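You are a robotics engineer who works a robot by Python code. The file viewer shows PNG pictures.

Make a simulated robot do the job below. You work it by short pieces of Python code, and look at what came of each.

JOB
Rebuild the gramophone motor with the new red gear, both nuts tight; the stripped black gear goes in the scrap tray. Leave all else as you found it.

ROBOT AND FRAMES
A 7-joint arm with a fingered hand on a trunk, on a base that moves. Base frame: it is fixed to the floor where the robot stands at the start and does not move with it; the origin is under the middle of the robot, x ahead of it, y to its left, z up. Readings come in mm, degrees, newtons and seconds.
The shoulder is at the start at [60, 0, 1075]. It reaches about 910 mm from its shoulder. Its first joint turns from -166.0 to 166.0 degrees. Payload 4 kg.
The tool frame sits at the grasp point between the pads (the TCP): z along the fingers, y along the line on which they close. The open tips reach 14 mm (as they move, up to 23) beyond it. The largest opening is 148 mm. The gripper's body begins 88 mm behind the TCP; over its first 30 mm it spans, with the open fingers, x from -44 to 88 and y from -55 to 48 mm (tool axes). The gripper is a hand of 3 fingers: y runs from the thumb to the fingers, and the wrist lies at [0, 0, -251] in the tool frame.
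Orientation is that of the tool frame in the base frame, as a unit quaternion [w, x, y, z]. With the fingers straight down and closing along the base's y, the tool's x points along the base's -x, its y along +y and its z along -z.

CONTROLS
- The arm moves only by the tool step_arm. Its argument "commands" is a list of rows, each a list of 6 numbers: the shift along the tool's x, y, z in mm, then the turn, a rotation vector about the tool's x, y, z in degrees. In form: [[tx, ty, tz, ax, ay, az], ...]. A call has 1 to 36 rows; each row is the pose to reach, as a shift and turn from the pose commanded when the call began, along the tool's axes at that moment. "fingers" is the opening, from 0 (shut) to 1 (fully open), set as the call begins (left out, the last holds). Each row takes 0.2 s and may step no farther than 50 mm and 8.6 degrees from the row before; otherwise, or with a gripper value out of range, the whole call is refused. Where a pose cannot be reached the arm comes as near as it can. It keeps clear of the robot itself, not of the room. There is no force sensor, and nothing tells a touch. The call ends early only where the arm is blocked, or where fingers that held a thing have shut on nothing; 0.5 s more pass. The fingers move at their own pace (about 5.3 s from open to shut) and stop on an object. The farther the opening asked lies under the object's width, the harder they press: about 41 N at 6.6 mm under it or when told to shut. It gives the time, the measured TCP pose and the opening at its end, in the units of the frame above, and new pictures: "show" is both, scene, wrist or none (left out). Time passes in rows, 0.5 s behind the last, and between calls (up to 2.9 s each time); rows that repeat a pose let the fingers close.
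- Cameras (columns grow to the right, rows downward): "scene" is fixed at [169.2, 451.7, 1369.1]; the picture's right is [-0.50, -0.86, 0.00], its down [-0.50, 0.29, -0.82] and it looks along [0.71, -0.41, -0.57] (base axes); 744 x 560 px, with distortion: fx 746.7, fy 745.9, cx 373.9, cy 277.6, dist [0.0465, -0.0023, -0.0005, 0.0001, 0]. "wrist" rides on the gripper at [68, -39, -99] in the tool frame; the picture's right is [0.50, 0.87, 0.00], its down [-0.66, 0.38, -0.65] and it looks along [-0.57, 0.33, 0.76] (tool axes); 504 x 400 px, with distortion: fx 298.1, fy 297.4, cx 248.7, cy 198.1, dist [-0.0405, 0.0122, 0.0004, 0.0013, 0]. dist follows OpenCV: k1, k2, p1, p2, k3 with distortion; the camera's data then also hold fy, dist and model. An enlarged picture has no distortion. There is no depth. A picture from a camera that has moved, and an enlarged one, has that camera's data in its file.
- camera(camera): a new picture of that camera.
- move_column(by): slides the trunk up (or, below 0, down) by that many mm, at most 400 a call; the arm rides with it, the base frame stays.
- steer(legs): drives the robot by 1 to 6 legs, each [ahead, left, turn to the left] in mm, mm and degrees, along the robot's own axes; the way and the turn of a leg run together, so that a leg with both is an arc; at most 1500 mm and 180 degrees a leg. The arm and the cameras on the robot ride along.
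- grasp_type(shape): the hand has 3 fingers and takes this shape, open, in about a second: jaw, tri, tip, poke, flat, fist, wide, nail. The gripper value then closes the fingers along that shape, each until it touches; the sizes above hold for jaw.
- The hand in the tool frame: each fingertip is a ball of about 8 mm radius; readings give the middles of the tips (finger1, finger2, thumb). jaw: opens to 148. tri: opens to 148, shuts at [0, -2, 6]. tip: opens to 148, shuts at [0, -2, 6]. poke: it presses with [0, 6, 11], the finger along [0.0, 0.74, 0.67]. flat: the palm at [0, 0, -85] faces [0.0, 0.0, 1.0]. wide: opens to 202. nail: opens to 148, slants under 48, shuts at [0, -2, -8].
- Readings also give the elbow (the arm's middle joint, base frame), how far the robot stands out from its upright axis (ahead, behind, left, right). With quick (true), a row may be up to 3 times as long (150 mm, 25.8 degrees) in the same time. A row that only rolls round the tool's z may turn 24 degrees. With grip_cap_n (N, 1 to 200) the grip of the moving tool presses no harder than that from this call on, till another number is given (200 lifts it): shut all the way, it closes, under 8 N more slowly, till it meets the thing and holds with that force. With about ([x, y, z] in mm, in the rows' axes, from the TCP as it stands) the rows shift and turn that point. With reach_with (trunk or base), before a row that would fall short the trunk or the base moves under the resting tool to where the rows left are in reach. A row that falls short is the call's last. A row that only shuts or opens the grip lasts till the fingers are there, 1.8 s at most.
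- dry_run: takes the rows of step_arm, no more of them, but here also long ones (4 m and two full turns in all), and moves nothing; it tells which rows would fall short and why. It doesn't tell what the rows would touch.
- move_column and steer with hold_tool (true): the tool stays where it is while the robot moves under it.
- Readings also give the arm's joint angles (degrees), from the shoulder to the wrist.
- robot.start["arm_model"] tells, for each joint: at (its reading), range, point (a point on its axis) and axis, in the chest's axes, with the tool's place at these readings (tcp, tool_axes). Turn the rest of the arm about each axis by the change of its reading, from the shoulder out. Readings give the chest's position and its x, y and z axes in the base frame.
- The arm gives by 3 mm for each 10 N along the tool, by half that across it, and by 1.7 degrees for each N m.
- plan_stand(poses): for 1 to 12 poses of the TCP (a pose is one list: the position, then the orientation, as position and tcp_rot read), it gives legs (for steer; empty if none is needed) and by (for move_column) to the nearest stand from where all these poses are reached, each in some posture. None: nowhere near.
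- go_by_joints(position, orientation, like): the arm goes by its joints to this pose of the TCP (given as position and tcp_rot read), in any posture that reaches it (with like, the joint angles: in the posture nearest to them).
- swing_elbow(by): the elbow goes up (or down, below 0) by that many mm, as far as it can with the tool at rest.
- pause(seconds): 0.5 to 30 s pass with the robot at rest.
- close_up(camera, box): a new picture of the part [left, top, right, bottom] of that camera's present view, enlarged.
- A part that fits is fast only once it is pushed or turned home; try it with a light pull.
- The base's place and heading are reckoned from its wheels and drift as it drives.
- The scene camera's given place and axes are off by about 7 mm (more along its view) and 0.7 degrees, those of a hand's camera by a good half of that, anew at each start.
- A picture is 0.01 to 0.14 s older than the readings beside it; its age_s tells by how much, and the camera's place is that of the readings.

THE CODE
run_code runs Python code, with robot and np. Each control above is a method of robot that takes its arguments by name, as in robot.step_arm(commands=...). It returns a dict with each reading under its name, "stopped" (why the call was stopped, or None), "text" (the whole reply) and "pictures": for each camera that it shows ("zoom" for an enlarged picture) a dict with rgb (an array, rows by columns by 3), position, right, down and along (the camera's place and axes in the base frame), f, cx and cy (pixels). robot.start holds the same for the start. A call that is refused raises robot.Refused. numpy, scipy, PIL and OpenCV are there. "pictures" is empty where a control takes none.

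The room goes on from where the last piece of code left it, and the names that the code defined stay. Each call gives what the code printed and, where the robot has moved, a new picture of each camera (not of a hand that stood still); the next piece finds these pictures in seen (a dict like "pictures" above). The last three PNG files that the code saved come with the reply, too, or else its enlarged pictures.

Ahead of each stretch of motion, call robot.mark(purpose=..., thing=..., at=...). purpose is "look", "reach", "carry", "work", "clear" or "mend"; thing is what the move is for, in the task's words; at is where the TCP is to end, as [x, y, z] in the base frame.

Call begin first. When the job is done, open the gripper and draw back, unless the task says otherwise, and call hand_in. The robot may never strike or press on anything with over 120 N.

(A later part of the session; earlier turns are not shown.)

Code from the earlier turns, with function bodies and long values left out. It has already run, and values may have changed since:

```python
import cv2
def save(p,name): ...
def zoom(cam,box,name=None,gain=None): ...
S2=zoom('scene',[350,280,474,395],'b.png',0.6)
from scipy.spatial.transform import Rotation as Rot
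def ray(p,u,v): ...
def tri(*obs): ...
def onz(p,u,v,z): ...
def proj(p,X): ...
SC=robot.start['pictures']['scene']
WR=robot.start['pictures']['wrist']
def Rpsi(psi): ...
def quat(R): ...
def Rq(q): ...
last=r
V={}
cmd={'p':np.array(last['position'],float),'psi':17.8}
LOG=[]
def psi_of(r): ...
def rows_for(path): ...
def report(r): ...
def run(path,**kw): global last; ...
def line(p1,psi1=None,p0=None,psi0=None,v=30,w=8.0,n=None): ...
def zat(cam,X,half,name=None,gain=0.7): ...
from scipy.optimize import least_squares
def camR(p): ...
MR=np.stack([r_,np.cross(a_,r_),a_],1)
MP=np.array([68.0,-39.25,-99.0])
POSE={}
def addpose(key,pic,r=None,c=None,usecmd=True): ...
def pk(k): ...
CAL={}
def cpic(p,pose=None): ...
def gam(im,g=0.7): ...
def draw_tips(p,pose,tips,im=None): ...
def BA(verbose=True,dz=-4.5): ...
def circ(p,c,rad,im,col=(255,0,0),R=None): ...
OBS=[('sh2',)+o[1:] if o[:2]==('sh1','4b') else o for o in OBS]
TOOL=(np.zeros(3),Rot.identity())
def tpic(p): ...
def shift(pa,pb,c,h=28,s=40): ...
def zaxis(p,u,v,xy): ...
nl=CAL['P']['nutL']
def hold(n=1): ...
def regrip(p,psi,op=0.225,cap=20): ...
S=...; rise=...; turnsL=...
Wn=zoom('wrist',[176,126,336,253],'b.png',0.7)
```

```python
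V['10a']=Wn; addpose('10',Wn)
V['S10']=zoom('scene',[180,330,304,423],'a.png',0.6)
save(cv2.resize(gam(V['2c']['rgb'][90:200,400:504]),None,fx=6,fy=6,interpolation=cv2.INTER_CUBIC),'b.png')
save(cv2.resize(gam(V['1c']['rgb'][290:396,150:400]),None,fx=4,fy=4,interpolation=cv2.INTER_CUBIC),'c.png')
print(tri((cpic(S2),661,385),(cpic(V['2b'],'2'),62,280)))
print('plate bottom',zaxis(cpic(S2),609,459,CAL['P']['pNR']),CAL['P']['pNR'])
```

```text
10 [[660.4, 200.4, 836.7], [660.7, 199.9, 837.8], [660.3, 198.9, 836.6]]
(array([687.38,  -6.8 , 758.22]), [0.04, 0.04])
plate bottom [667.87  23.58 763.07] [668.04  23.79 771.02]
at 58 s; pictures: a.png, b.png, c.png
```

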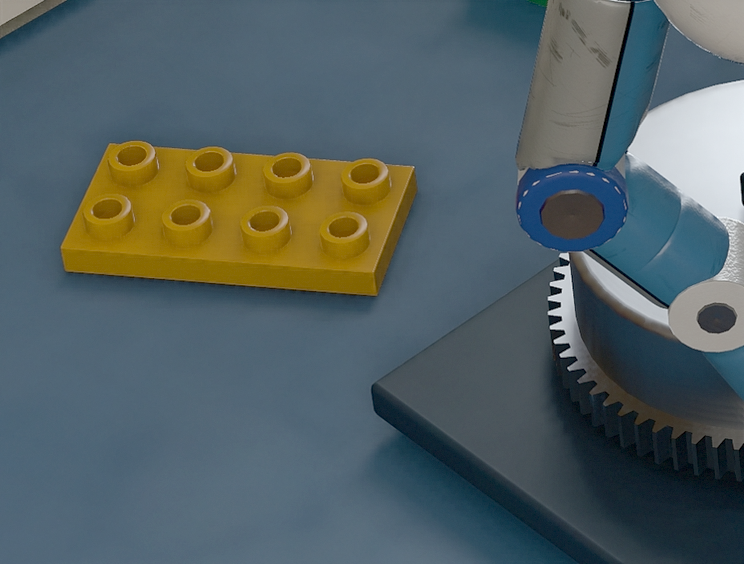

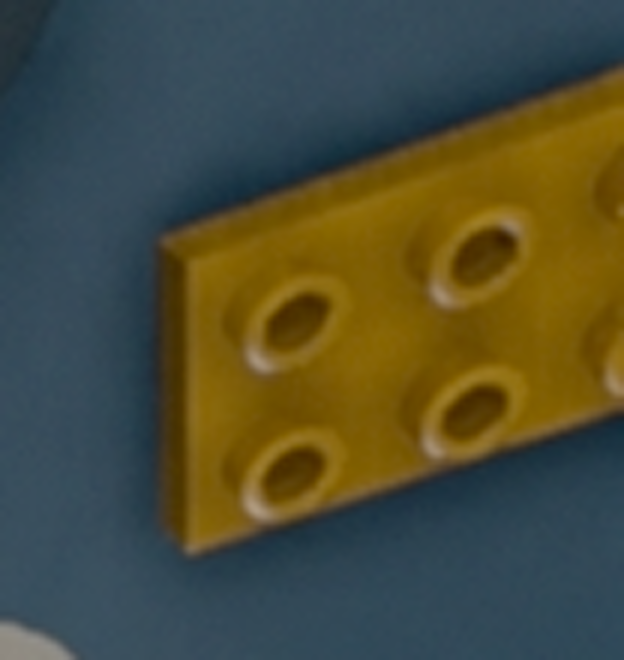

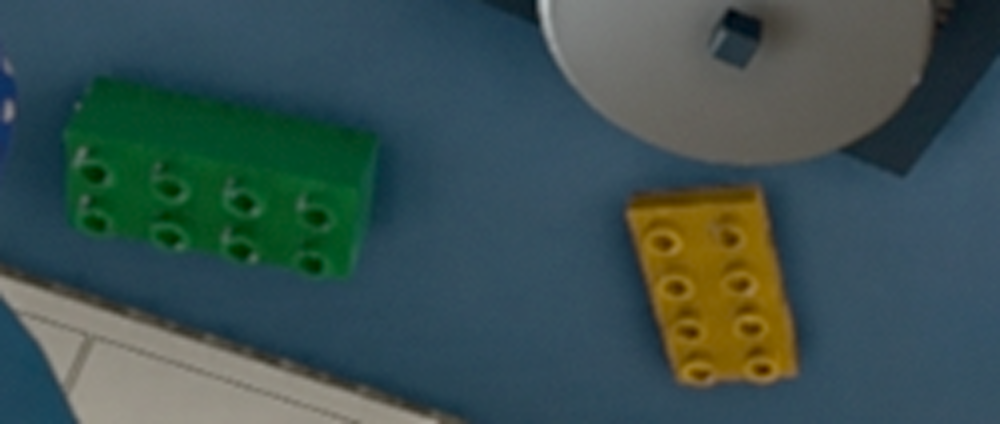

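```python
OBS+=[('ty','S10',377,296),('ty','2c',426.6,129.2),('ty','1c',339.6,335.9),('tg','S2',661,385),('tg','2b',62,280)]
BA()
sc=cpic(SC)
for uv in [(300,565),(150,442),(0,322),(488,398),(600,290)]: print(uv,onz(sc,*uv,759))
print('corner',onz(cpic(WR,'1'),388,139,759),onz(cpic(WR,'7'),177,263,759))
print('nut in tool',onz(tpic(Wn),252,214,1.0),onz(tpic(Wn),252,214,2.0))
```

```text
big sh1 1b [-0.02  2.66]
  big bNL 1b [ 0.8  -3.37]
cost 21.76875417476123 mount [ 5.62 -8.23 -4.5  -0.33  0.19 -0.15] [0.82 0.81 0.1  0.15 0.14 0.31] scene [-17.08 -10.79  -2.02   0.42  -0.03  -0.22]
 pose 1 [0.01 0.28 0.17 0.02 0.05 0.01] [607.44 124.27 976.75]
 pose 2 [-0.29 -0.16 -0.26 -0.01 -0.    0.04] [654.68 169.68 924.85]
 pose 3 [-0.06  0.01  0.06  0.03  0.02 -0.04] [659.89 196.39 879.17]
 pose 4 [ 0.37 -0.11  0.03 -0.02 -0.    0.  ] [659.3  198.76 831.15]
nutL [659.87 198.78 828.62] [0.37 0.36 1.07]
nutR [701.54  65.05 828.61] [0.74 0.71 1.07]
sh1 [674.76 150.83 816.02] [0.38 0.38 1.15]
sh2 [686.72 112.72 816.09] [0.51 0.51 1.15]
pNR [668.01  23.8  771.  ] [0.92 0.94 1.47]
pFR [819.32  70.89 771.  ] [1.47 1.31 1.48]
pFL [760.86 260.64 771.01] [1.16 1.04 1.48]
bNL [645.95 206.95 813.61] [0.41 0.39 1.18]
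pNL [608.78 213.65 770.99] [0.65 0.54 1.47]
bFL [666.85 213.62 813.65] [0.43 0.42 1.17]
bNR [694.49  50.23 813.64] [0.83 0.76 1.18]
barrel [734.03 188.17 811.51] [0.69 0.62 1.34]
red [797.26 -20.4  789.63] [2.28 1.57 2.28]
ty [795.49 246.78 759.37] [1.51 1.07 2.15]
tg [687.36  -6.79 758.18] [1.19 1.29 1.69]
(300, 565) [539.04 296.   759.  ]
(150, 442) [755.13 369.61 759.  ]
(0, 322) [1058.17  473.92  759.  ]
(488, 398) [621.85  17.82 759.  ]
(600, 290) [ 710.36 -241.38  759.  ]
corner [545.05 307.46 759.  ] [545.69 316.15 759.  ]
nut in tool [-0.62  0.32  1.  ] [-1.33  0.77  2.  ]
at 58 s; pictures: none, as the robot has not moved
```

```python
N_=np.array([0.955,0.297,0]);T_=np.array([0.297,-0.955,0]);ZT=759.0
def nt(n,t,z): return n*N_+t*T_+np.array([0,0,z])
def hop(p1,psi1,up=15,down=15,top=None,v=32,w=20,vu=8,vd=8):
    """straight up, smooth arch, straight down"""
    p0=cmd['p'].copy();psi0=cmd['psi'];p1=np.array(p1,float);Z=np.array([0,0,1.])
    a=p0+up*Z;b=p1+down*Z; path=line(a,psi0,v=vu) if up>0 else []
    top=max(a[2],b[2])+20 if top is None else top
    c1=np.array([a[0],a[1],top]);c2=np.array([b[0],b[1],top])
    s=np.linspace(0,1,200)[:,None];B=(1-s)**3*a+3*s*(1-s)**2*c1+3*s*s*(1-s)*c2+s**3*b
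    L=np.r_[0,np.cumsum(np.linalg.norm(np.diff(B,axis=0),axis=1))]
    n=max(2,int(np.ceil(max(L[-1]*1.3/v,abs(psi1-psi0)/w))))
    for k in range(1,n+1):
        f=k/n; g=0.5*f+0.5*(1-np.cos(np.pi*f))/2
        path.append((np.array([np.interp(g*L[-1],L,B[:,i]) for i in range(3)]),psi0+(psi1-psi0)*f))
    if down>0: path+=line(p1,psi1,p0=b,psi0=psi1,v=vd)
    return path
parkL=nt(660,-78,774.5); parkR=nt(780,-78,774.5); print(parkL,parkR)
robot.mark(purpose='carry',thing='left nut',at=list(parkL))
try: run(hop(parkL+[0,0,6],60,up=16,down=35,top=872,vd=18))
except robot.Refused as e:
    print(e); run(hop(parkL+[0,0,6],60,up=16,down=35,top=872,vd=18,w=8.4))
V['11a']=zoom('wrist',[176,126,336,253],'a.png',0.7); V['S11']=zat('scene',parkL+[20,0,0],62,'b.png'); addpose('11',V['11a']); V['11b']=zoom('wrist',[0,0,504,400])
V['S11b']=zoom('scene',[270,345,394,438],'c.png',0.7)
```

```text
[607.13 270.51 774.5 ] [721.73 306.15 774.5 ]
row 3 steps farther than a row can; nothing moved
t 59.0 pos [642.0, 222.2, 865.3] cmd [607.13 270.51 780.5 ] psi 124.6 cmd 60.0 tilt [ 0.1  -0.05] gap 2.9 stopped stopped in row 6: the held thing left the tool; the commanded pose is now the measured one
   tips [[9.0, 5.1, 5.5], [-9.2, 4.1, 6.4], [-0.8, -11.3, 6.4]] j [13.3, 44.2, 53.7, 110.0, -46.6, 50.7, -132.0]
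clock: 59.0
position: [642.0, 222.2, 865.3]
tcp_rot: [0.0, 0.885, -0.465, 0.001]
finger_gap: 2.9
shape: jaw
fingertips: [[9.0, 5.1, 5.5], [-9.2, 4.1, 6.4], [-0.8, -11.3, 6.4]]
joint angles: [13.3, 44.2, 53.7, 110.0, -46.6, 50.7, -132.0]
elbow: [581.1, -35.5, 1302.4]
joints allow a turn about the tool's z of: [360.0, -50.0]
trunk travel left (down, up): [-510.0, 80.0]
robot x, y, heading: [277.3, -104.4, 17.7]
stands out: [530.0, 330.0, 328.0, 304.0]
chest position: [277.7, -104.9, 1075.1]
chest axes: [[0.9521, 0.3058, -0.0001], [-0.3058, 0.9521, -0.0003], [0.0, 0.0003, 1.0]]
stopped in row 6: the held thing left the tool; the commanded pose is now the measured one
Traceback (most recent call last):
  File "code26", line 21, in <module>
    print(e); run(hop(parkL+[0,0,6],60,up=16,down=35,top=872,vd=18,w=8.4))
              ~~~^^^^^^^^^^^^^^^^^^^^^^^^^^^^^^^^^^^^^^^^^^^^^^^^^^^^^^^^^
  File "code9", line 27, in run
    if r['stopped']: print(r['text']); raise RuntimeError('stopped')
                                       ^^^^^^^^^^^^^^^^^^^^^^^^^^^^^
RuntimeError: stopped
at 59 s; pictures: scene, wrist
```

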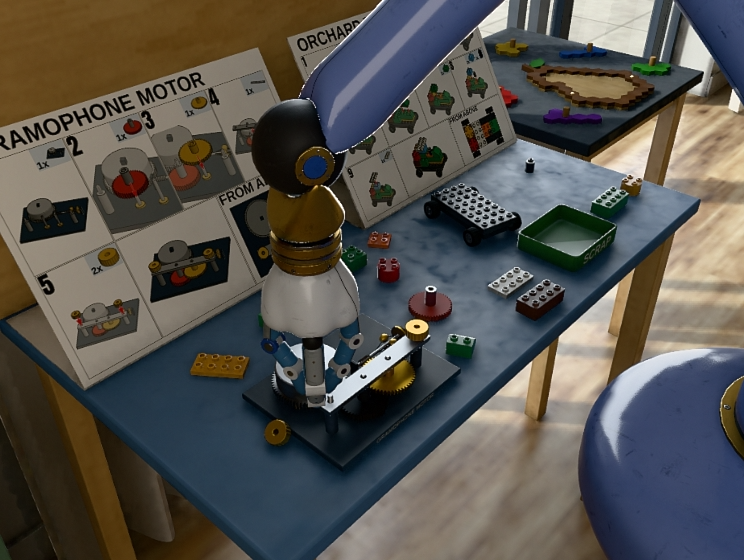

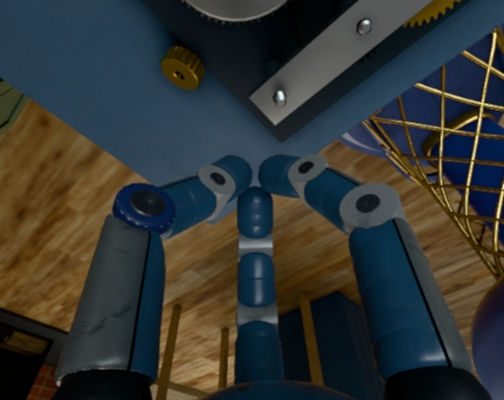

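```python
cmd['p']=np.array(last['position']);cmd['psi']=124.6
V['12a']=zoom('wrist',[140,35,230,106],'a.png',0.6); V['S12']=zoom('scene',[240,375,364,468],'b.png',0.6); V['12b']=zoom('wrist',[235,0,395,150],'c.png',0.7); addpose('12',V['12a'],usecmd=False)
V['12c']=zoom('wrist',[0,0,504,400])
```

```text
12 [[643.1, 223.0, 864.3], [642.0, 222.2, 865.3]]
at 59 s; pictures: a.png, b.png, c.png
```

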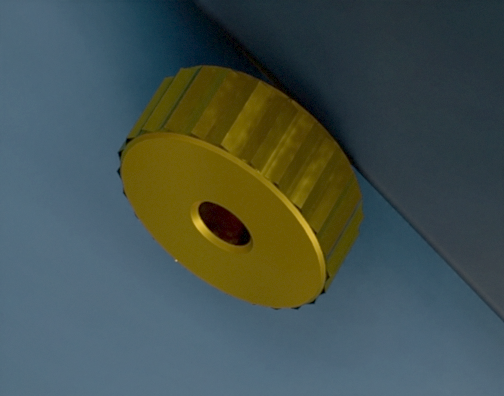

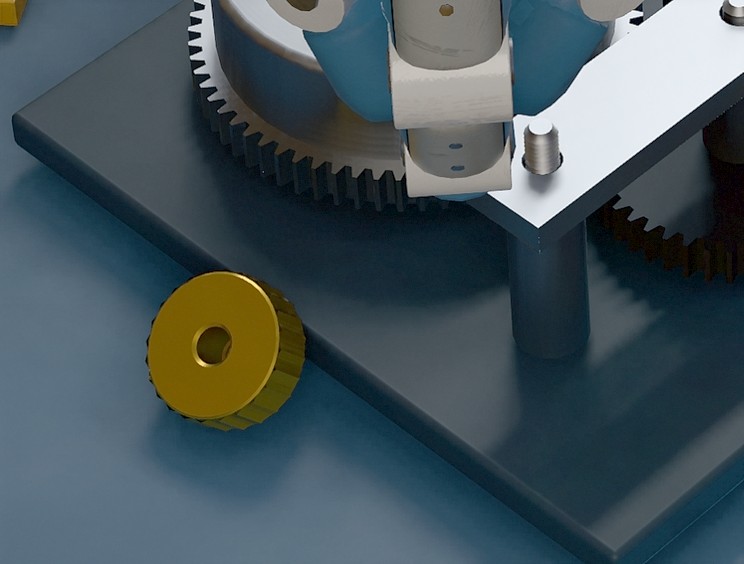

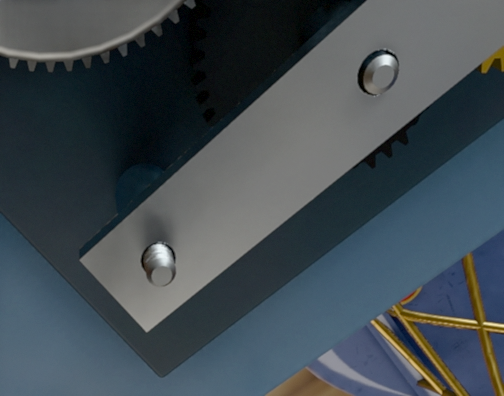

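```python
Sx=zoom('scene',[240,375,364,468]); print(shift(V['S12'],Sx,(212,346),40))
OBS+=[('studL','S12',540,127),('studL','12b',160.5,277),('sh1','12b',384,77),('pNL','12b',160,375),('bNL','12b',148,331),('bFL','12b',78,260)]
BA(False); print(CAL['P']['studL'],CAL['P']['nutL'],CAL['pose']['12'][0])
s=cpic(V['S12']);w=cpic(V['12a'],'12')
c0,e=tri((s,212,346),(w,222.5,226.5));print(c0,e)
ps=[(149,350),(160,308),(190,279),(224,272),(260,285),(279,335),(268,380),(240,410),(200,420),(165,402)]
pw=[(120,167),(135,137),(165,131),(210,141),(260,172),(300,215),(326,265),(318,295),(283,308),(225,293),(176,260),(138,215)]
def basis(nv):
    a=np.cross(nv,[0,0,1.]) if abs(nv[2])<0.99 else np.cross(nv,[1.,0,0]); a/=np.linalg.norm(a); return a,np.cross(nv,a)
def circfit(obs,c0,n0,rad):
    def res(x):
        nv=x[3:6]/np.linalg.norm(x[3:6]); out=[np.linalg.norm(x[3:6])-1]
        for p,pts in obs:
            for u,v in pts:
                o,d=ray(p,u,v); X=o+d*((x[:3]-o)@nv)/(d@nv); out.append(np.linalg.norm(X-x[:3])-x[6])
        return out
    s=least_squares(res,np.r_[c0,n0,rad]); return s.x[:3],s.x[3:6]/np.linalg.norm(s.x[3:6]),s.x[6],np.abs(s.fun).max()
cN,nN,rN,e=circfit([(s,ps),(w,pw)],c0,[-0.3,0.7,0.6],12.7);print(cN,nN,rN,e,'tilt',np.degrees(np.arccos(nN[2])),'az',np.degrees(np.arctan2(nN[1],nN[0])))
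print('n,t',cN@N_,cN@T_,'plate edge t',CAL['P']['pNL']@T_,CAL['P']['pFL']@T_)
RN=Rot.align_vectors([nN],[[0,0,1]])[0]
for q,nm in((s,'a.png'),(w,'b.png')):
    im=gam(q['rgb'],0.45); circ(q,cN,rN,im,R=RN); circ(q,cN-10*nN,13,im,(0,255,0),RN); circ(q,cN-15*nN,6,im,(0,255,255),RN); save(im,nm)
```

```text
(array([-0.,  0.]), 1.0)
[659.81 199.38 821.4 ] [659.92 199.04 828.33] [642.74 222.06 864.53]
[684.88 254.11 774.29] [0.08, 0.08]
[684.95 253.89 774.35] [-0.24  0.55  0.8 ] 13.147390243861594 0.4339786293729908 tilt 36.8259656815678 az 113.68343531076039
n,t 729.5292770466451 -39.03284528612924 plate edge t -23.562971049745418 -23.148673628067698
at 59 s; pictures: a.png, b.png
```

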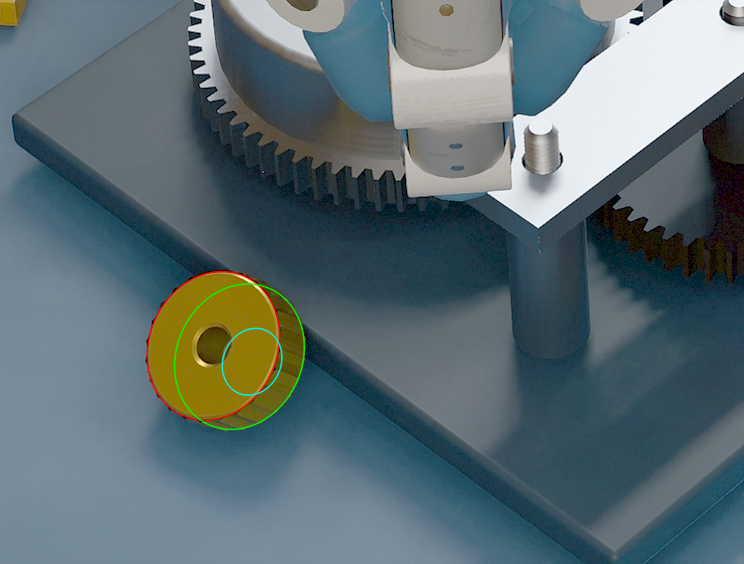

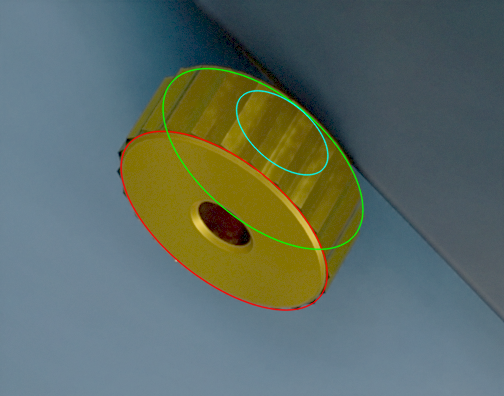

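```python
ims=[]
nl=CAL['P']['nutL']
for pic,key,tips,dz in ((V['S4'],'4',LOG[2][1]['fingertips'],0),(V['S5'],'5',LOG[3][1]['fingertips'],0),(S,'10',LOG[-2][1]['fingertips'],7.5),(V['S3'],'3',LOG[1][1]['fingertips'],0)):
    q=cpic(pic); im=draw_tips(q,CAL['pose'].get(key,POSE[key]),tips); circ(q,nl+[0,0,dz],13,im,(0,255,0)); circ(q,nl+[0,0,dz-10],13,im,(0,255,0)); ims.append(im)
save(np.vstack([np.hstack(ims[:2]),np.hstack(ims[2:])]),'a.png')
ims=[]
Wc=zoom('wrist',[176,126,336,253])
for pic,tips in ((V['4a'],LOG[2][1]['fingertips']),(V['5a'],LOG[3][1]['fingertips']),(V['10a'],LOG[-2][1]['fingertips']),(Wc,last['fingertips'])):
    ims.append(draw_tips(tpic(pic),TOOL,tips))
save(cv2.resize(np.vstack([np.hstack(ims[:2]),np.hstack(ims[2:])]),None,fx=1.4,fy=1.4),'b.png')
```

```text
at 59 s; pictures: a.png, b.png
```

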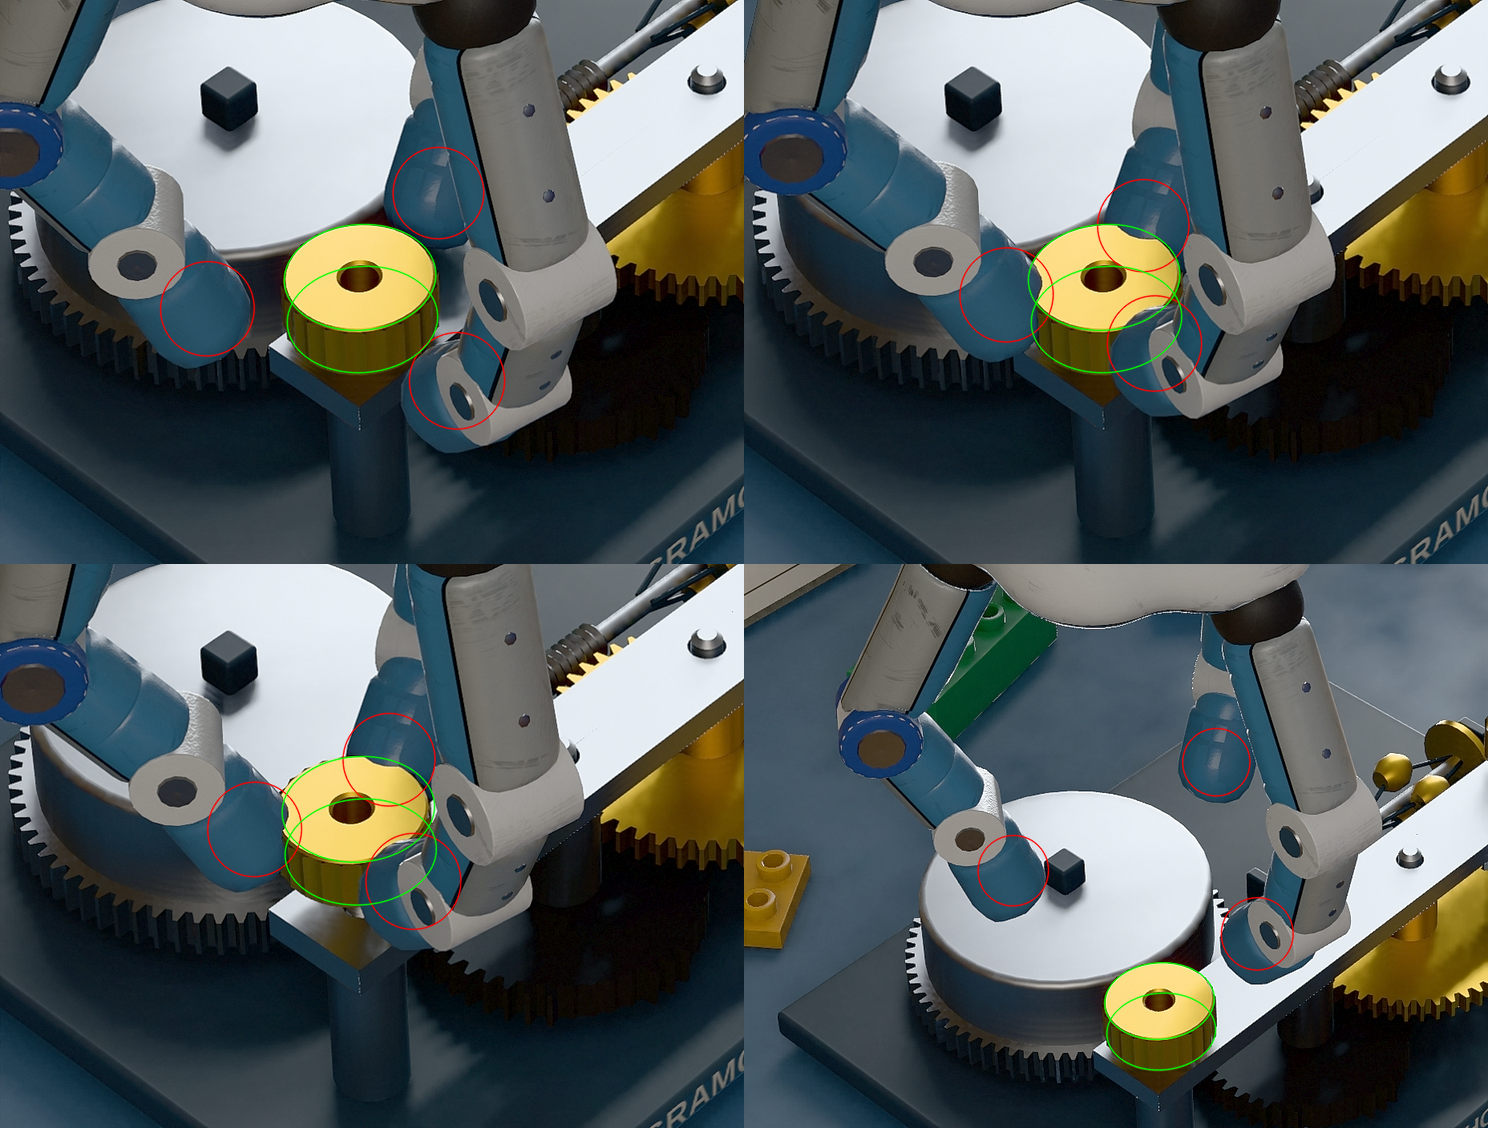

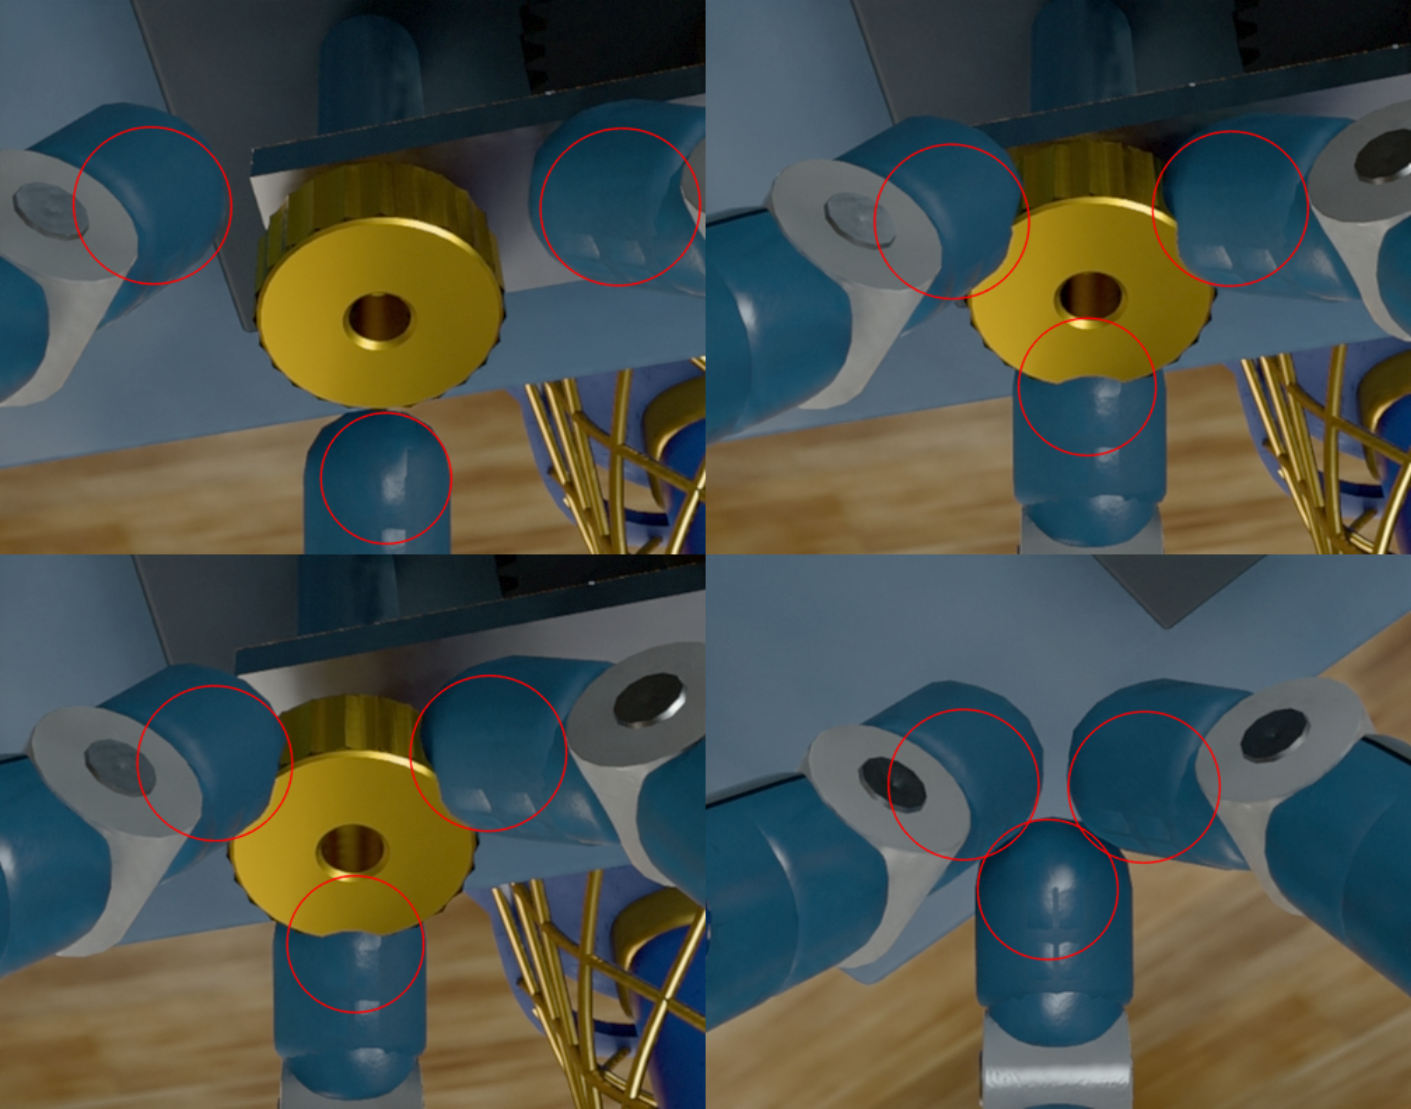

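```python
Sx=zoom('scene',[270,345,394,438]); print('motor moved?',shift(V['S4'],Sx,(706,80),25),shift(V['S4'],Sx,(370,510),40))
ZT=758.5
cmd['tilt']=np.zeros(3)
def Rfull(psi,tilt): return Rot.from_rotvec(tilt,degrees=True)*Rpsi(psi)
def norm3(e): return (np.array(e[0],float),e[1],np.array(e[2],float) if len(e)>2 else cmd['tilt'].copy())
def rows_for(path):
    R0=Rfull(cmd['psi'],cmd['tilt']); rows=[]
    for e in path:
        p,psi,tl=norm3(e); t=R0.inv().apply(p-cmd['p'])
        if np.allclose(tl,cmd['tilt']): a=np.array([0,0,-(psi-cmd['psi'])])
        else:
            a=(R0.inv()*Rfull(psi,tl)).as_rotvec(degrees=True); n=np.linalg.norm(a)
            if n>90:
                b=a*(n-360)/n
                if abs(b[2]+(psi-cmd['psi']))<abs(a[2]+(psi-cmd['psi'])): a=b
        rows.append([float(x) for x in np.r_[t,a]])
    return rows
def run(path,**kw):
    global last
    path=[norm3(e) for e in path]
    for i in range(0,len(path),36):
        seg=path[i:i+36]
        r=robot.step_arm(commands=rows_for(seg),**kw)
        cmd['p'],cmd['psi'],cmd['tilt']=seg[-1]
        last=r; LOG.append((dict(cmd),{k:v for k,v in r.items() if k!='pictures'}))
        report(r)
        if r['stopped']: print(r['text']); raise RuntimeError('stopped')
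    return r
def with_tilt(path,t1,i0=0,i1=None,t0=None):
    t0=cmd['tilt'] if t0 is None else t0; i1=len(path) if i1 is None else (i1 if i1>0 else len(path)+i1)
    return [(e[0],e[1],t0+(np.array(t1)-t0)*np.clip((k+1-i0)/(i1-i0),0,1)) for k,e in enumerate(path)]
def addpose(key,pic,r=None,c=None,usecmd=True):
    r=last if r is None else r; c=cmd if c is None else c
    Rs=[Rot.from_matrix(camR(pic)@MR.T),Rq(r['tcp_rot'])]
    if usecmd: Rs.append(Rfull(c['psi'],c.get('tilt',np.zeros(3))))
    R=Rot.concatenate(Rs).mean(); ps=[pic['position']-R.apply(MP),np.array(r['position'])]
    if usecmd: ps.append(c['p'])
    POSE[key]=(np.mean(ps,0),R); print(key,np.array(ps).round(1).tolist())
az=np.radians(113.7); tl=29*np.array([-np.sin(az),np.cos(az),0]); Rg=Rfull(23.7,tl)
hc=cN-5*nN; ballc=hc+2.0*nN; pg=ballc-Rg.apply([0,0,6])
def balls(p,R,r): return np.array([p+R.apply([r*np.cos(a),r*np.sin(a),6]) for a in np.radians([30,150,270])])
for r_ in (21,26): 
    B=balls(pg,Rg,r_); print(B,(B-hc)@nN,B@T_)
pre=pg-Rg.apply([0,0,22]); print(pg,pre)
path=with_tilt(hop(pre,23.7,up=0,down=0,top=860,w=7.8),tl)
print(np.array([e[0] for e in path]))
print(robot.dry_run(commands=rows_for(path))['text'])
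```

```text
motor moved? (array([ 0.  , -0.05]), 1.0) (array([-0.08, -0.17]), 0.95)
[[665.33 253.34 766.86]
 [698.63 267.96 766.86]
 [693.05 235.42 782.13]] [ 3.43  3.43 -0.86] [-44.34 -48.41 -18.99]
[[660.48 253.6  765.65]
 [701.72 271.7  765.65]
 [694.81 231.42 784.56]] [ 3.77  3.77 -1.54] [-46.03 -51.07 -14.65]
[684.5 254.9 777.2] [680.21 264.67 796.44]
[[644.42 224.89 862.99]
 [648.14 229.02 861.16]
 [652.63 234.01 858.81]
 [657.64 239.58 855.55]
 [662.84 245.36 851.07]
 [667.81 250.89 845.2 ]
 [672.12 255.68 838.02]
 [675.45 259.38 829.97]
 [677.74 261.92 821.67]
 [679.13 263.47 813.77]
 [679.85 264.27 806.75]
 [680.15 264.6  800.91]
 [680.21 264.67 796.44]]
every row is in reach
fingertips at the last pose, as now bent (base frame): [[672.0, 262.0, 788.0], [689.0, 269.0, 788.0], [686.0, 253.0, 796.0]]
at 59 s; pictures: scene, wrist, 101_zoom.png
```

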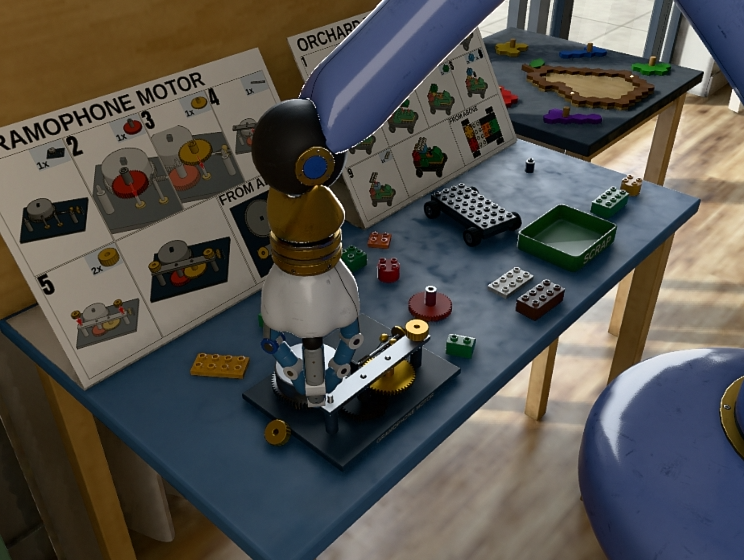

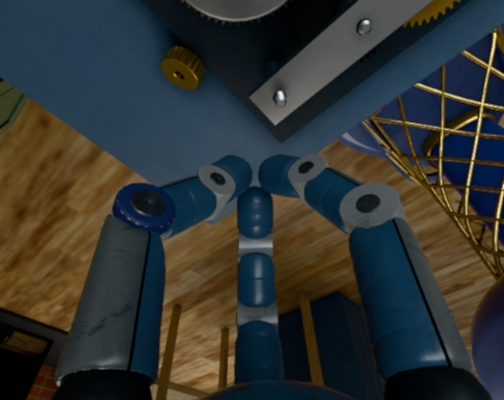

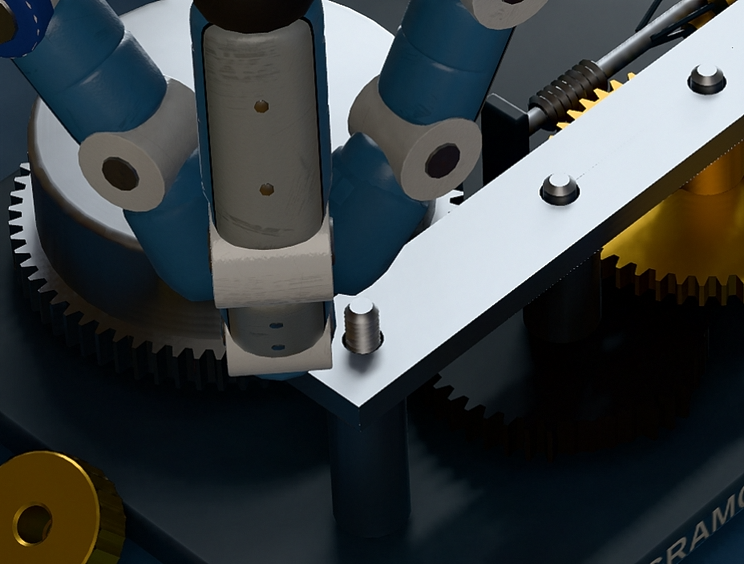

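```python
robot.mark(purpose='mend',thing='left nut',at=list(pg))
run(path,fingers=0.235)
V['13a']=zoom('wrist',[176,106,336,233],'a.png',0.6); V['S13']=zoom('scene',[216,375,340,468],'b.png',0.6); addpose('13',V['13a']); V['13b']=zoom('wrist',[0,0,504,400])
im=gam(V['13a']['rgb'],0.6); q=cpic(V['13a'],'13'); circ(q,cN,13,im,R=RN); circ(q,cN,3.8,im,R=RN); save(cv2.resize(im,None,fx=2,fy=2,interpolation=cv2.INTER_CUBIC),'c.png'); print(proj(q,cN))
```

```text
t 62.1 pos [682.7, 264.1, 794.9] cmd [680.21 264.67 796.44] psi 23.8 cmd 23.7 tilt [ 11.35 -25.4 ] gap 33.8 stopped None
   tips [[21.6, 13.3, 6.1], [-21.8, 11.9, 6.3], [-0.1, -24.9, 5.9]] j [-28.8, 58.4, 16.8, 80.0, -41.7, 67.8, -31.0]
13 [[681.8, 263.7, 794.7], [682.7, 264.1, 794.9], [680.2, 264.7, 796.4]]
[[256.14 185.43]]
at 62 s; pictures: scene, wrist, a.png, b.png, c.png
```

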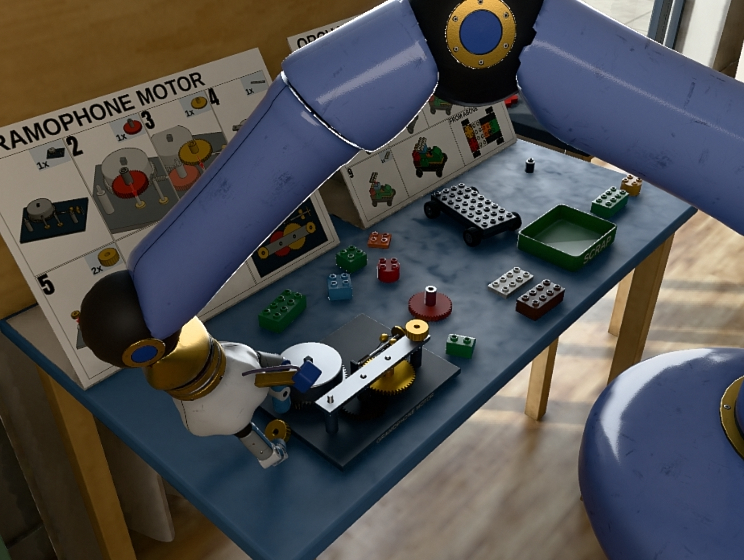

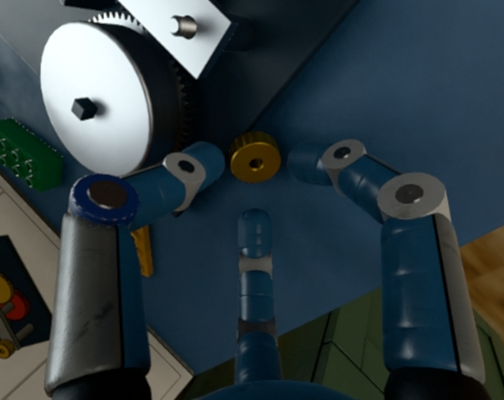

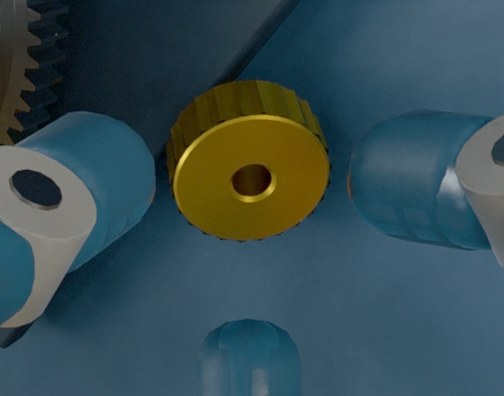

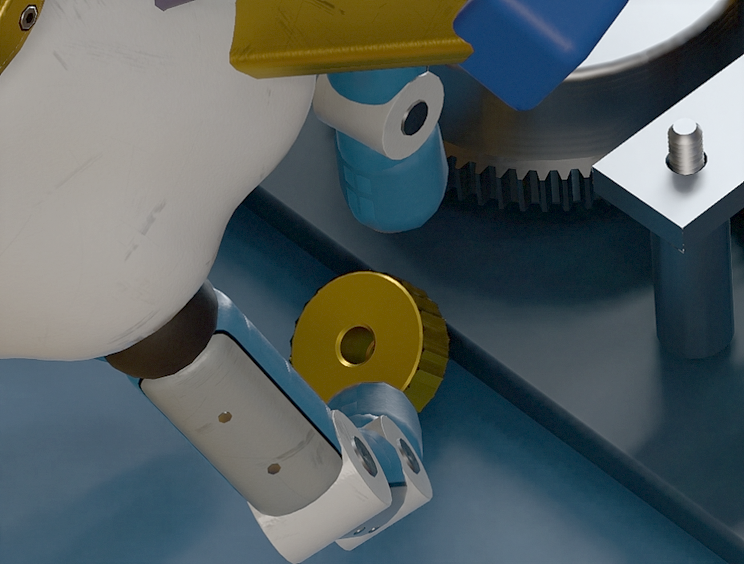

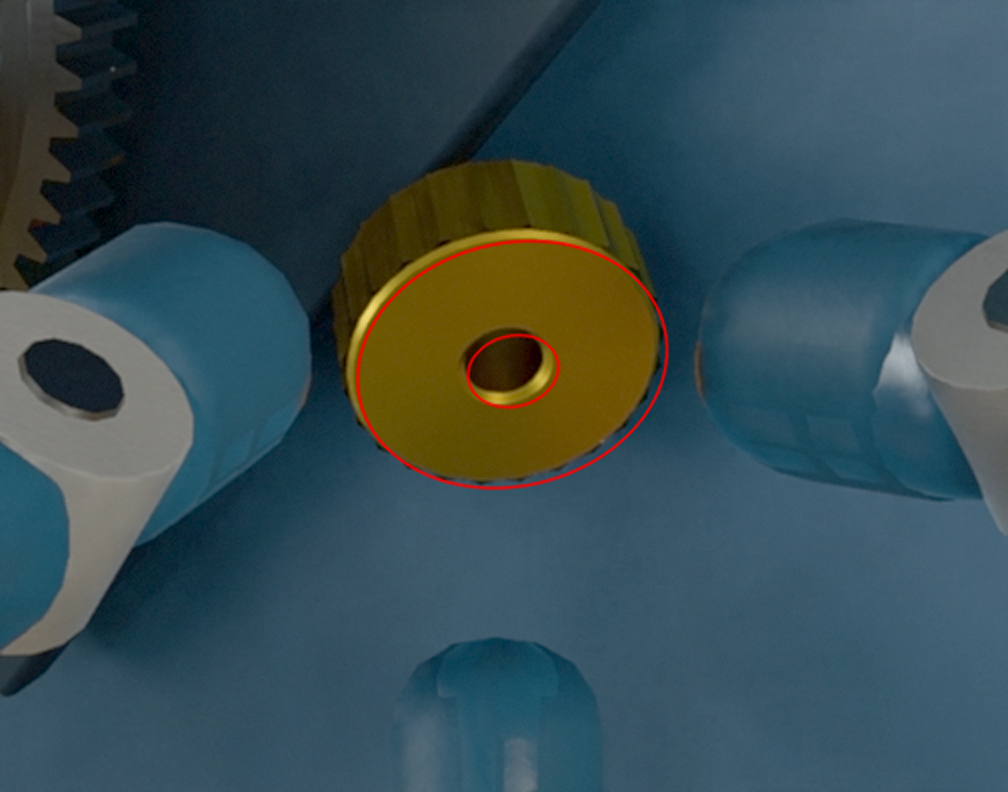

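```python
V['13c']=zoom('wrist',[60,0,230,135]); save(cv2.resize(gam(V['13c']['rgb'],0.9),None,fx=2,fy=2,interpolation=cv2.INTER_CUBIC),'a.png')
print({n:proj(cpic(V['13c'],'13'),CAL['P'][n])[0]*2+0.5 for n in ('studL','barrel','bFL','bNL')})
```

```text
{'studL': array([691.96, 175.93]), 'barrel': array([134.97, 646.58]), 'bFL': array([822.16, 480.75]), 'bNL': array([1014.28,  157.57])}
at 62 s; pictures: a.png
```

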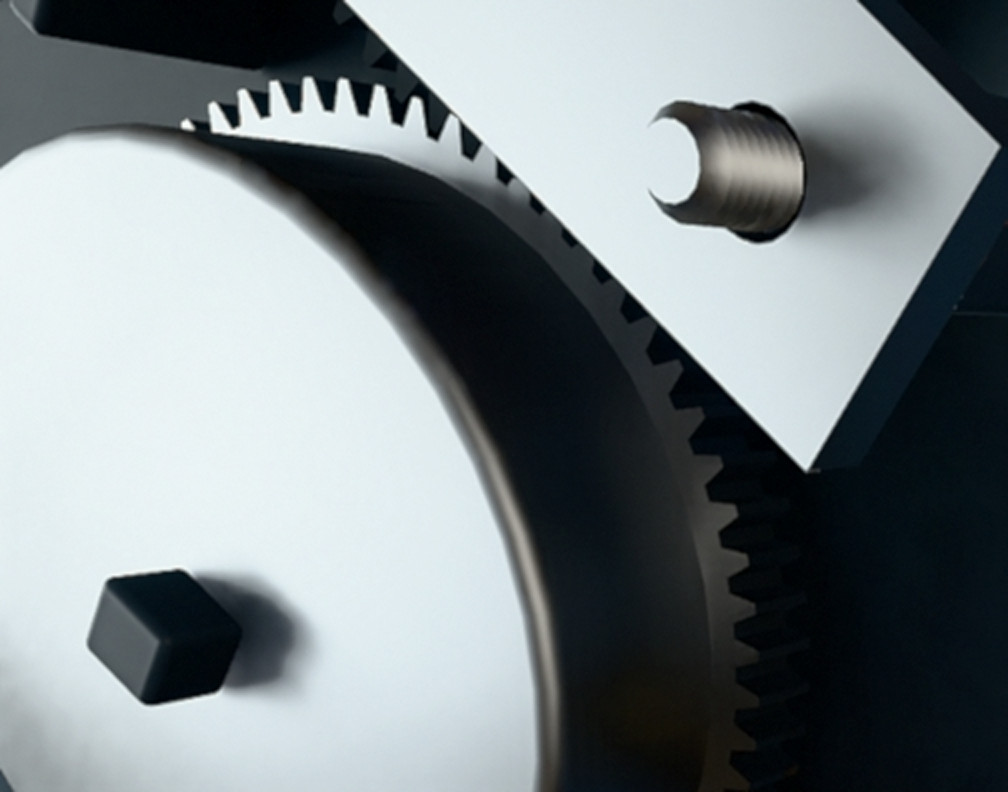

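```python
h2=lambda u,v:((u-0.5)/2,(v-0.5)/2)
OBS+=[('studL','13c',*h2(673,161)),('barrel','13c',*h2(124,640)),('bFL','13c',*h2(808,472)),('bNL','13c',*h2(1002,146)),('fallen','13a',252.5,182.5),('fallen','S12',212,346),('fallen','12a',222.5,226.5)]
for dz in (0,-2,-4.5,-7,-9):
    import io,contextlib
    f=io.StringIO()
    with contextlib.redirect_stdout(f): BA(True,dz)
    print(dz,[l for l in f.getvalue().split('\n') if l.startswith('cost') or 'pose 13' in l])
BA(True,-4.5)
```

```text
0 ['cost 30.923682309836757 mount [ 5.8  -7.27 -0.01 -0.37  0.17  0.17] [0.49 0.5  0.1  0.11 0.12 0.22] scene [-12.24  -9.22  -8.96   0.41  -0.05  -0.6 ]', ' pose 13 [-0.27  0.71  0.02  0.   -0.01  0.01] [681.29 264.87 795.35]']
-2 ['cost 28.81755818869859 mount [ 5.87 -7.69 -2.01 -0.38  0.16  0.07] [0.47 0.48 0.1  0.11 0.12 0.22] scene [-13.97  -9.47  -5.92   0.42  -0.05  -0.49]', ' pose 13 [-0.16  0.45  0.01  0.   -0.01  0.01] [681.4  264.61 795.34]']
-4.5 ['cost 27.32287282514416 mount [ 5.97 -8.23 -4.5  -0.4   0.16 -0.05] [0.46 0.46 0.1  0.11 0.12 0.21] scene [-16.27  -9.73  -2.02   0.44  -0.04  -0.36]', ' pose 13 [-0.03  0.17 -0.02  0.01 -0.01  0.01] [681.53 264.33 795.31]']
-7 ['cost 27.204466885292234 mount [ 6.09 -8.78 -7.   -0.41  0.15 -0.17] [0.46 0.46 0.1  0.11 0.12 0.21] scene [-18.65  -9.98   1.96   0.45  -0.04  -0.23]', ' pose 13 [ 0.1  -0.09 -0.05  0.01 -0.01  0.01] [681.67 264.07 795.28]']
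-9 ['cost 28.125021670782147 mount [ 6.18 -9.21 -8.99 -0.42  0.15 -0.26] [0.47 0.47 0.1  0.11 0.12 0.22] scene [-20.56 -10.17   5.15   0.47  -0.03  -0.12]', ' pose 13 [ 0.21 -0.31 -0.07  0.01 -0.    0.02] [681.78 263.85 795.26]']
  big sh1 1b [0.15 2.68]
  big bNL 1b [ 0.84 -3.54]
  big pNL 1c [-0.27  1.9 ]
  big pNL S0 [-2.05  0.28]
cost 27.32287282501385 mount [ 5.97 -8.23 -4.5  -0.4   0.16 -0.05] [0.46 0.46 0.1  0.11 0.12 0.21] scene [-16.27  -9.73  -2.02   0.44  -0.04  -0.36]
 pose 1 [0.08 0.39 0.21 0.02 0.04 0.02] [607.51 124.38 976.8 ]
 pose 2 [-0.35 -0.25 -0.19  0.01  0.01  0.01] [654.62 169.59 924.92]
 pose 3 [-0.21  0.21  0.15  0.04  0.01 -0.07] [659.73 196.59 879.27]
 pose 4 [ 0.21  0.08  0.16 -0.02 -0.01 -0.01] [659.15 198.95 831.28]
 pose 12 [ 0.32 -0.67 -0.33 -0.02  0.03  0.05] [642.86 221.93 864.47]
 pose 13 [-0.03  0.17 -0.02  0.01 -0.01  0.01] [681.53 264.33 795.31]
nutL [659.94 198.89 828.92] [0.26 0.26 0.55]
nutR [701.25  65.1  828.92] [0.59 0.53 0.56]
sh1 [674.64 150.91 816.41] [0.32 0.33 0.6 ]
sh2 [686.56 112.8  816.45] [0.43 0.41 0.6 ]
pNR [667.64  23.98 771.42] [0.75 0.72 0.86]
pFR [818.96  70.71 771.43] [1.15 1.01 0.87]
pFL [761.01 260.47 771.44] [0.92 0.68 0.87]
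bNL [645.99 207.07 813.92] [0.26 0.26 0.61]
pNL [609.09 213.88 771.41] [0.49 0.41 0.86]
bFL [667.   213.73 814.  ] [0.26 0.25 0.6 ]
bNR [694.17  50.32 813.97] [0.68 0.56 0.62]
barrel [734.01 188.13 811.86] [0.48 0.42 0.67]
red [796.44 -20.3  790.25] [1.89 1.24 1.72]
ty [795.51 246.56 759.88] [1.2  0.66 1.43]
tg [686.98  -6.7  758.5 ] [0.99 1.01 1.15]
studL [659.82 199.12 822.11] [0.28 0.28 0.59]
fallen [684.89 253.66 775.03] [0.37 0.32 0.77]
at 62 s; pictures: none, as the robot has not moved
```

```python
DZ=-5.2; BA(False,DZ); print({k:CAL['P'][k] for k in('nutL','fallen','ty','tg','studL')})
cN2=CAL['P']['fallen']; pg=cN2-3.0*nN-Rg.apply([0,0,6]); off=CAL['pose']['13'][0]-cmd['p']; print(pg,off)
run(line(pg-off,n=3))
V['14a']=zoom('wrist',[176,126,336,253],'a.png',0.6); addpose('14',V['14a'])
run(hold(2),fingers=0,grip_cap_n=6)
V['15a']=zoom('wrist',[176,126,336,253],'b.png',0.6); V['S15']=zoom('scene',[216,375,340,468],'c.png',0.6); addpose('15',V['15a'])
```

```text
{'nutL': array([659.93, 198.95, 829.46]), 'fallen': array([684.87, 253.8 , 775.52]), 'ty': array([795.63, 246.76, 760.34]), 'tg': array([687.13,  -6.81, 758.96]), 'studL': array([659.81, 199.18, 822.65])}
[684.42 254.82 778.36] [ 1.36 -0.42 -1.14]
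t 63.1 pos [683.6, 254.7, 780.3] cmd [683.07 255.23 779.5 ] psi 23.9 cmd 23.7 tilt [ 11.45 -25.24] gap 34.2 stopped None
   tips [[21.3, 11.7, 5.5], [-21.8, 11.9, 6.3], [-0.1, -24.9, 5.9]] j [-28.3, 59.2, 16.2, 81.7, -42.5, 65.4, -30.3]
14 [[683.6, 254.7, 779.3], [683.6, 254.7, 780.3], [683.1, 255.2, 779.5]]
t 64.4 pos [683.7, 253.9, 777.9] cmd [683.07 255.23 779.5 ] psi 23.9 cmd 23.7 tilt [ 11.45 -25.24] gap 21.1 stopped None
   tips [[15.4, 9.7, 4.5], [-15.5, 9.1, 5.8], [-0.4, -17.2, 5.9]] j [-28.3, 59.3, 16.1, 81.7, -42.6, 65.3, -30.3]
15 [[683.7, 252.8, 778.6], [683.7, 253.9, 777.9], [683.1, 255.2, 779.5]]
at 64 s; pictures: scene, wrist, a.png, b.png, c.png
```

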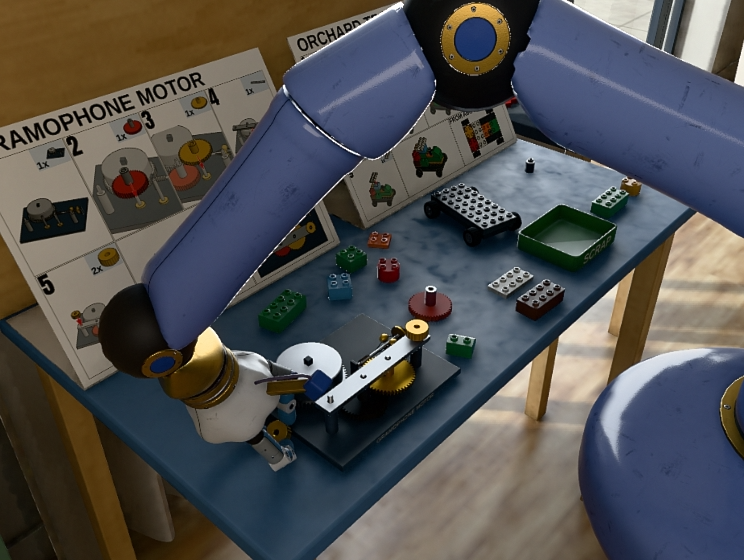

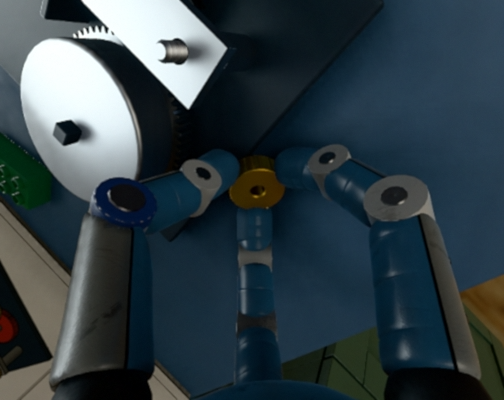

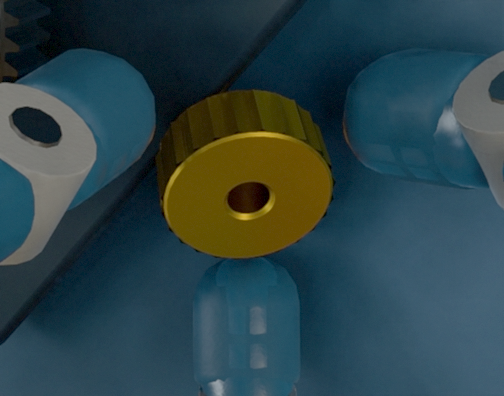

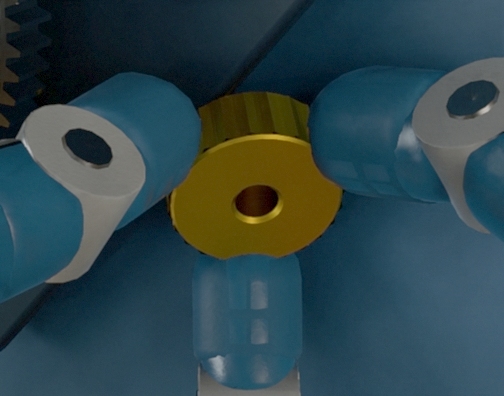

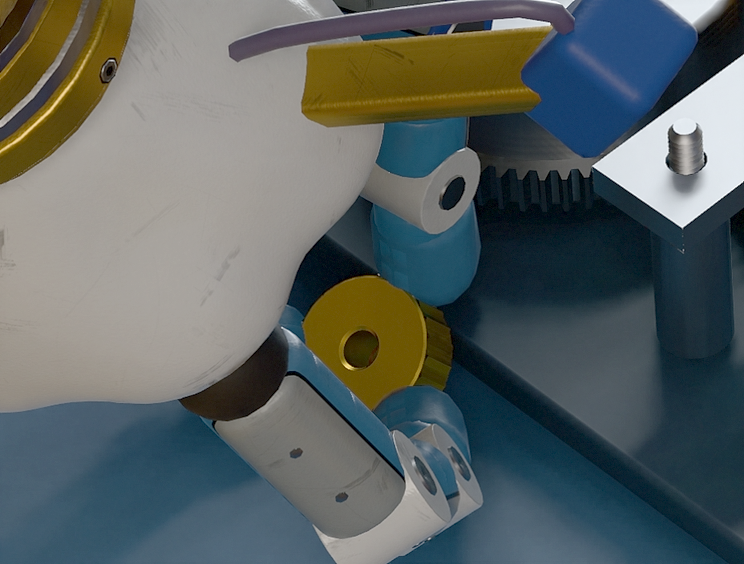

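```python
run(line(cmd['p']+np.array([-2,4,10]),n=3))
V['16a']=zoom('wrist',[206,150,306,229]); save(cv2.resize(gam(V['16a']['rgb'],0.55),None,fx=2,fy=2,interpolation=cv2.INTER_CUBIC),'a.png'); V['S16']=zoom('scene',[216,375,340,468],'c.png',0.6); addpose('16',V['16a'])
```

```text
t 65.3 pos [683.1, 258.9, 789.5] cmd [681.07 259.23 789.5 ] psi 23.9 cmd 23.7 tilt [ 11.35 -25.29] gap 21.2 stopped None
   tips [[15.6, 9.2, 5.6], [-15.5, 9.1, 5.8], [-0.4, -17.2, 5.9]] j [-28.6, 58.5, 16.5, 81.1, -42.0, 66.6, -30.9]
16 [[681.1, 257.9, 789.6], [683.1, 258.9, 789.5], [681.1, 259.2, 789.5]]
at 65 s; pictures: scene, wrist, a.png, c.png
```

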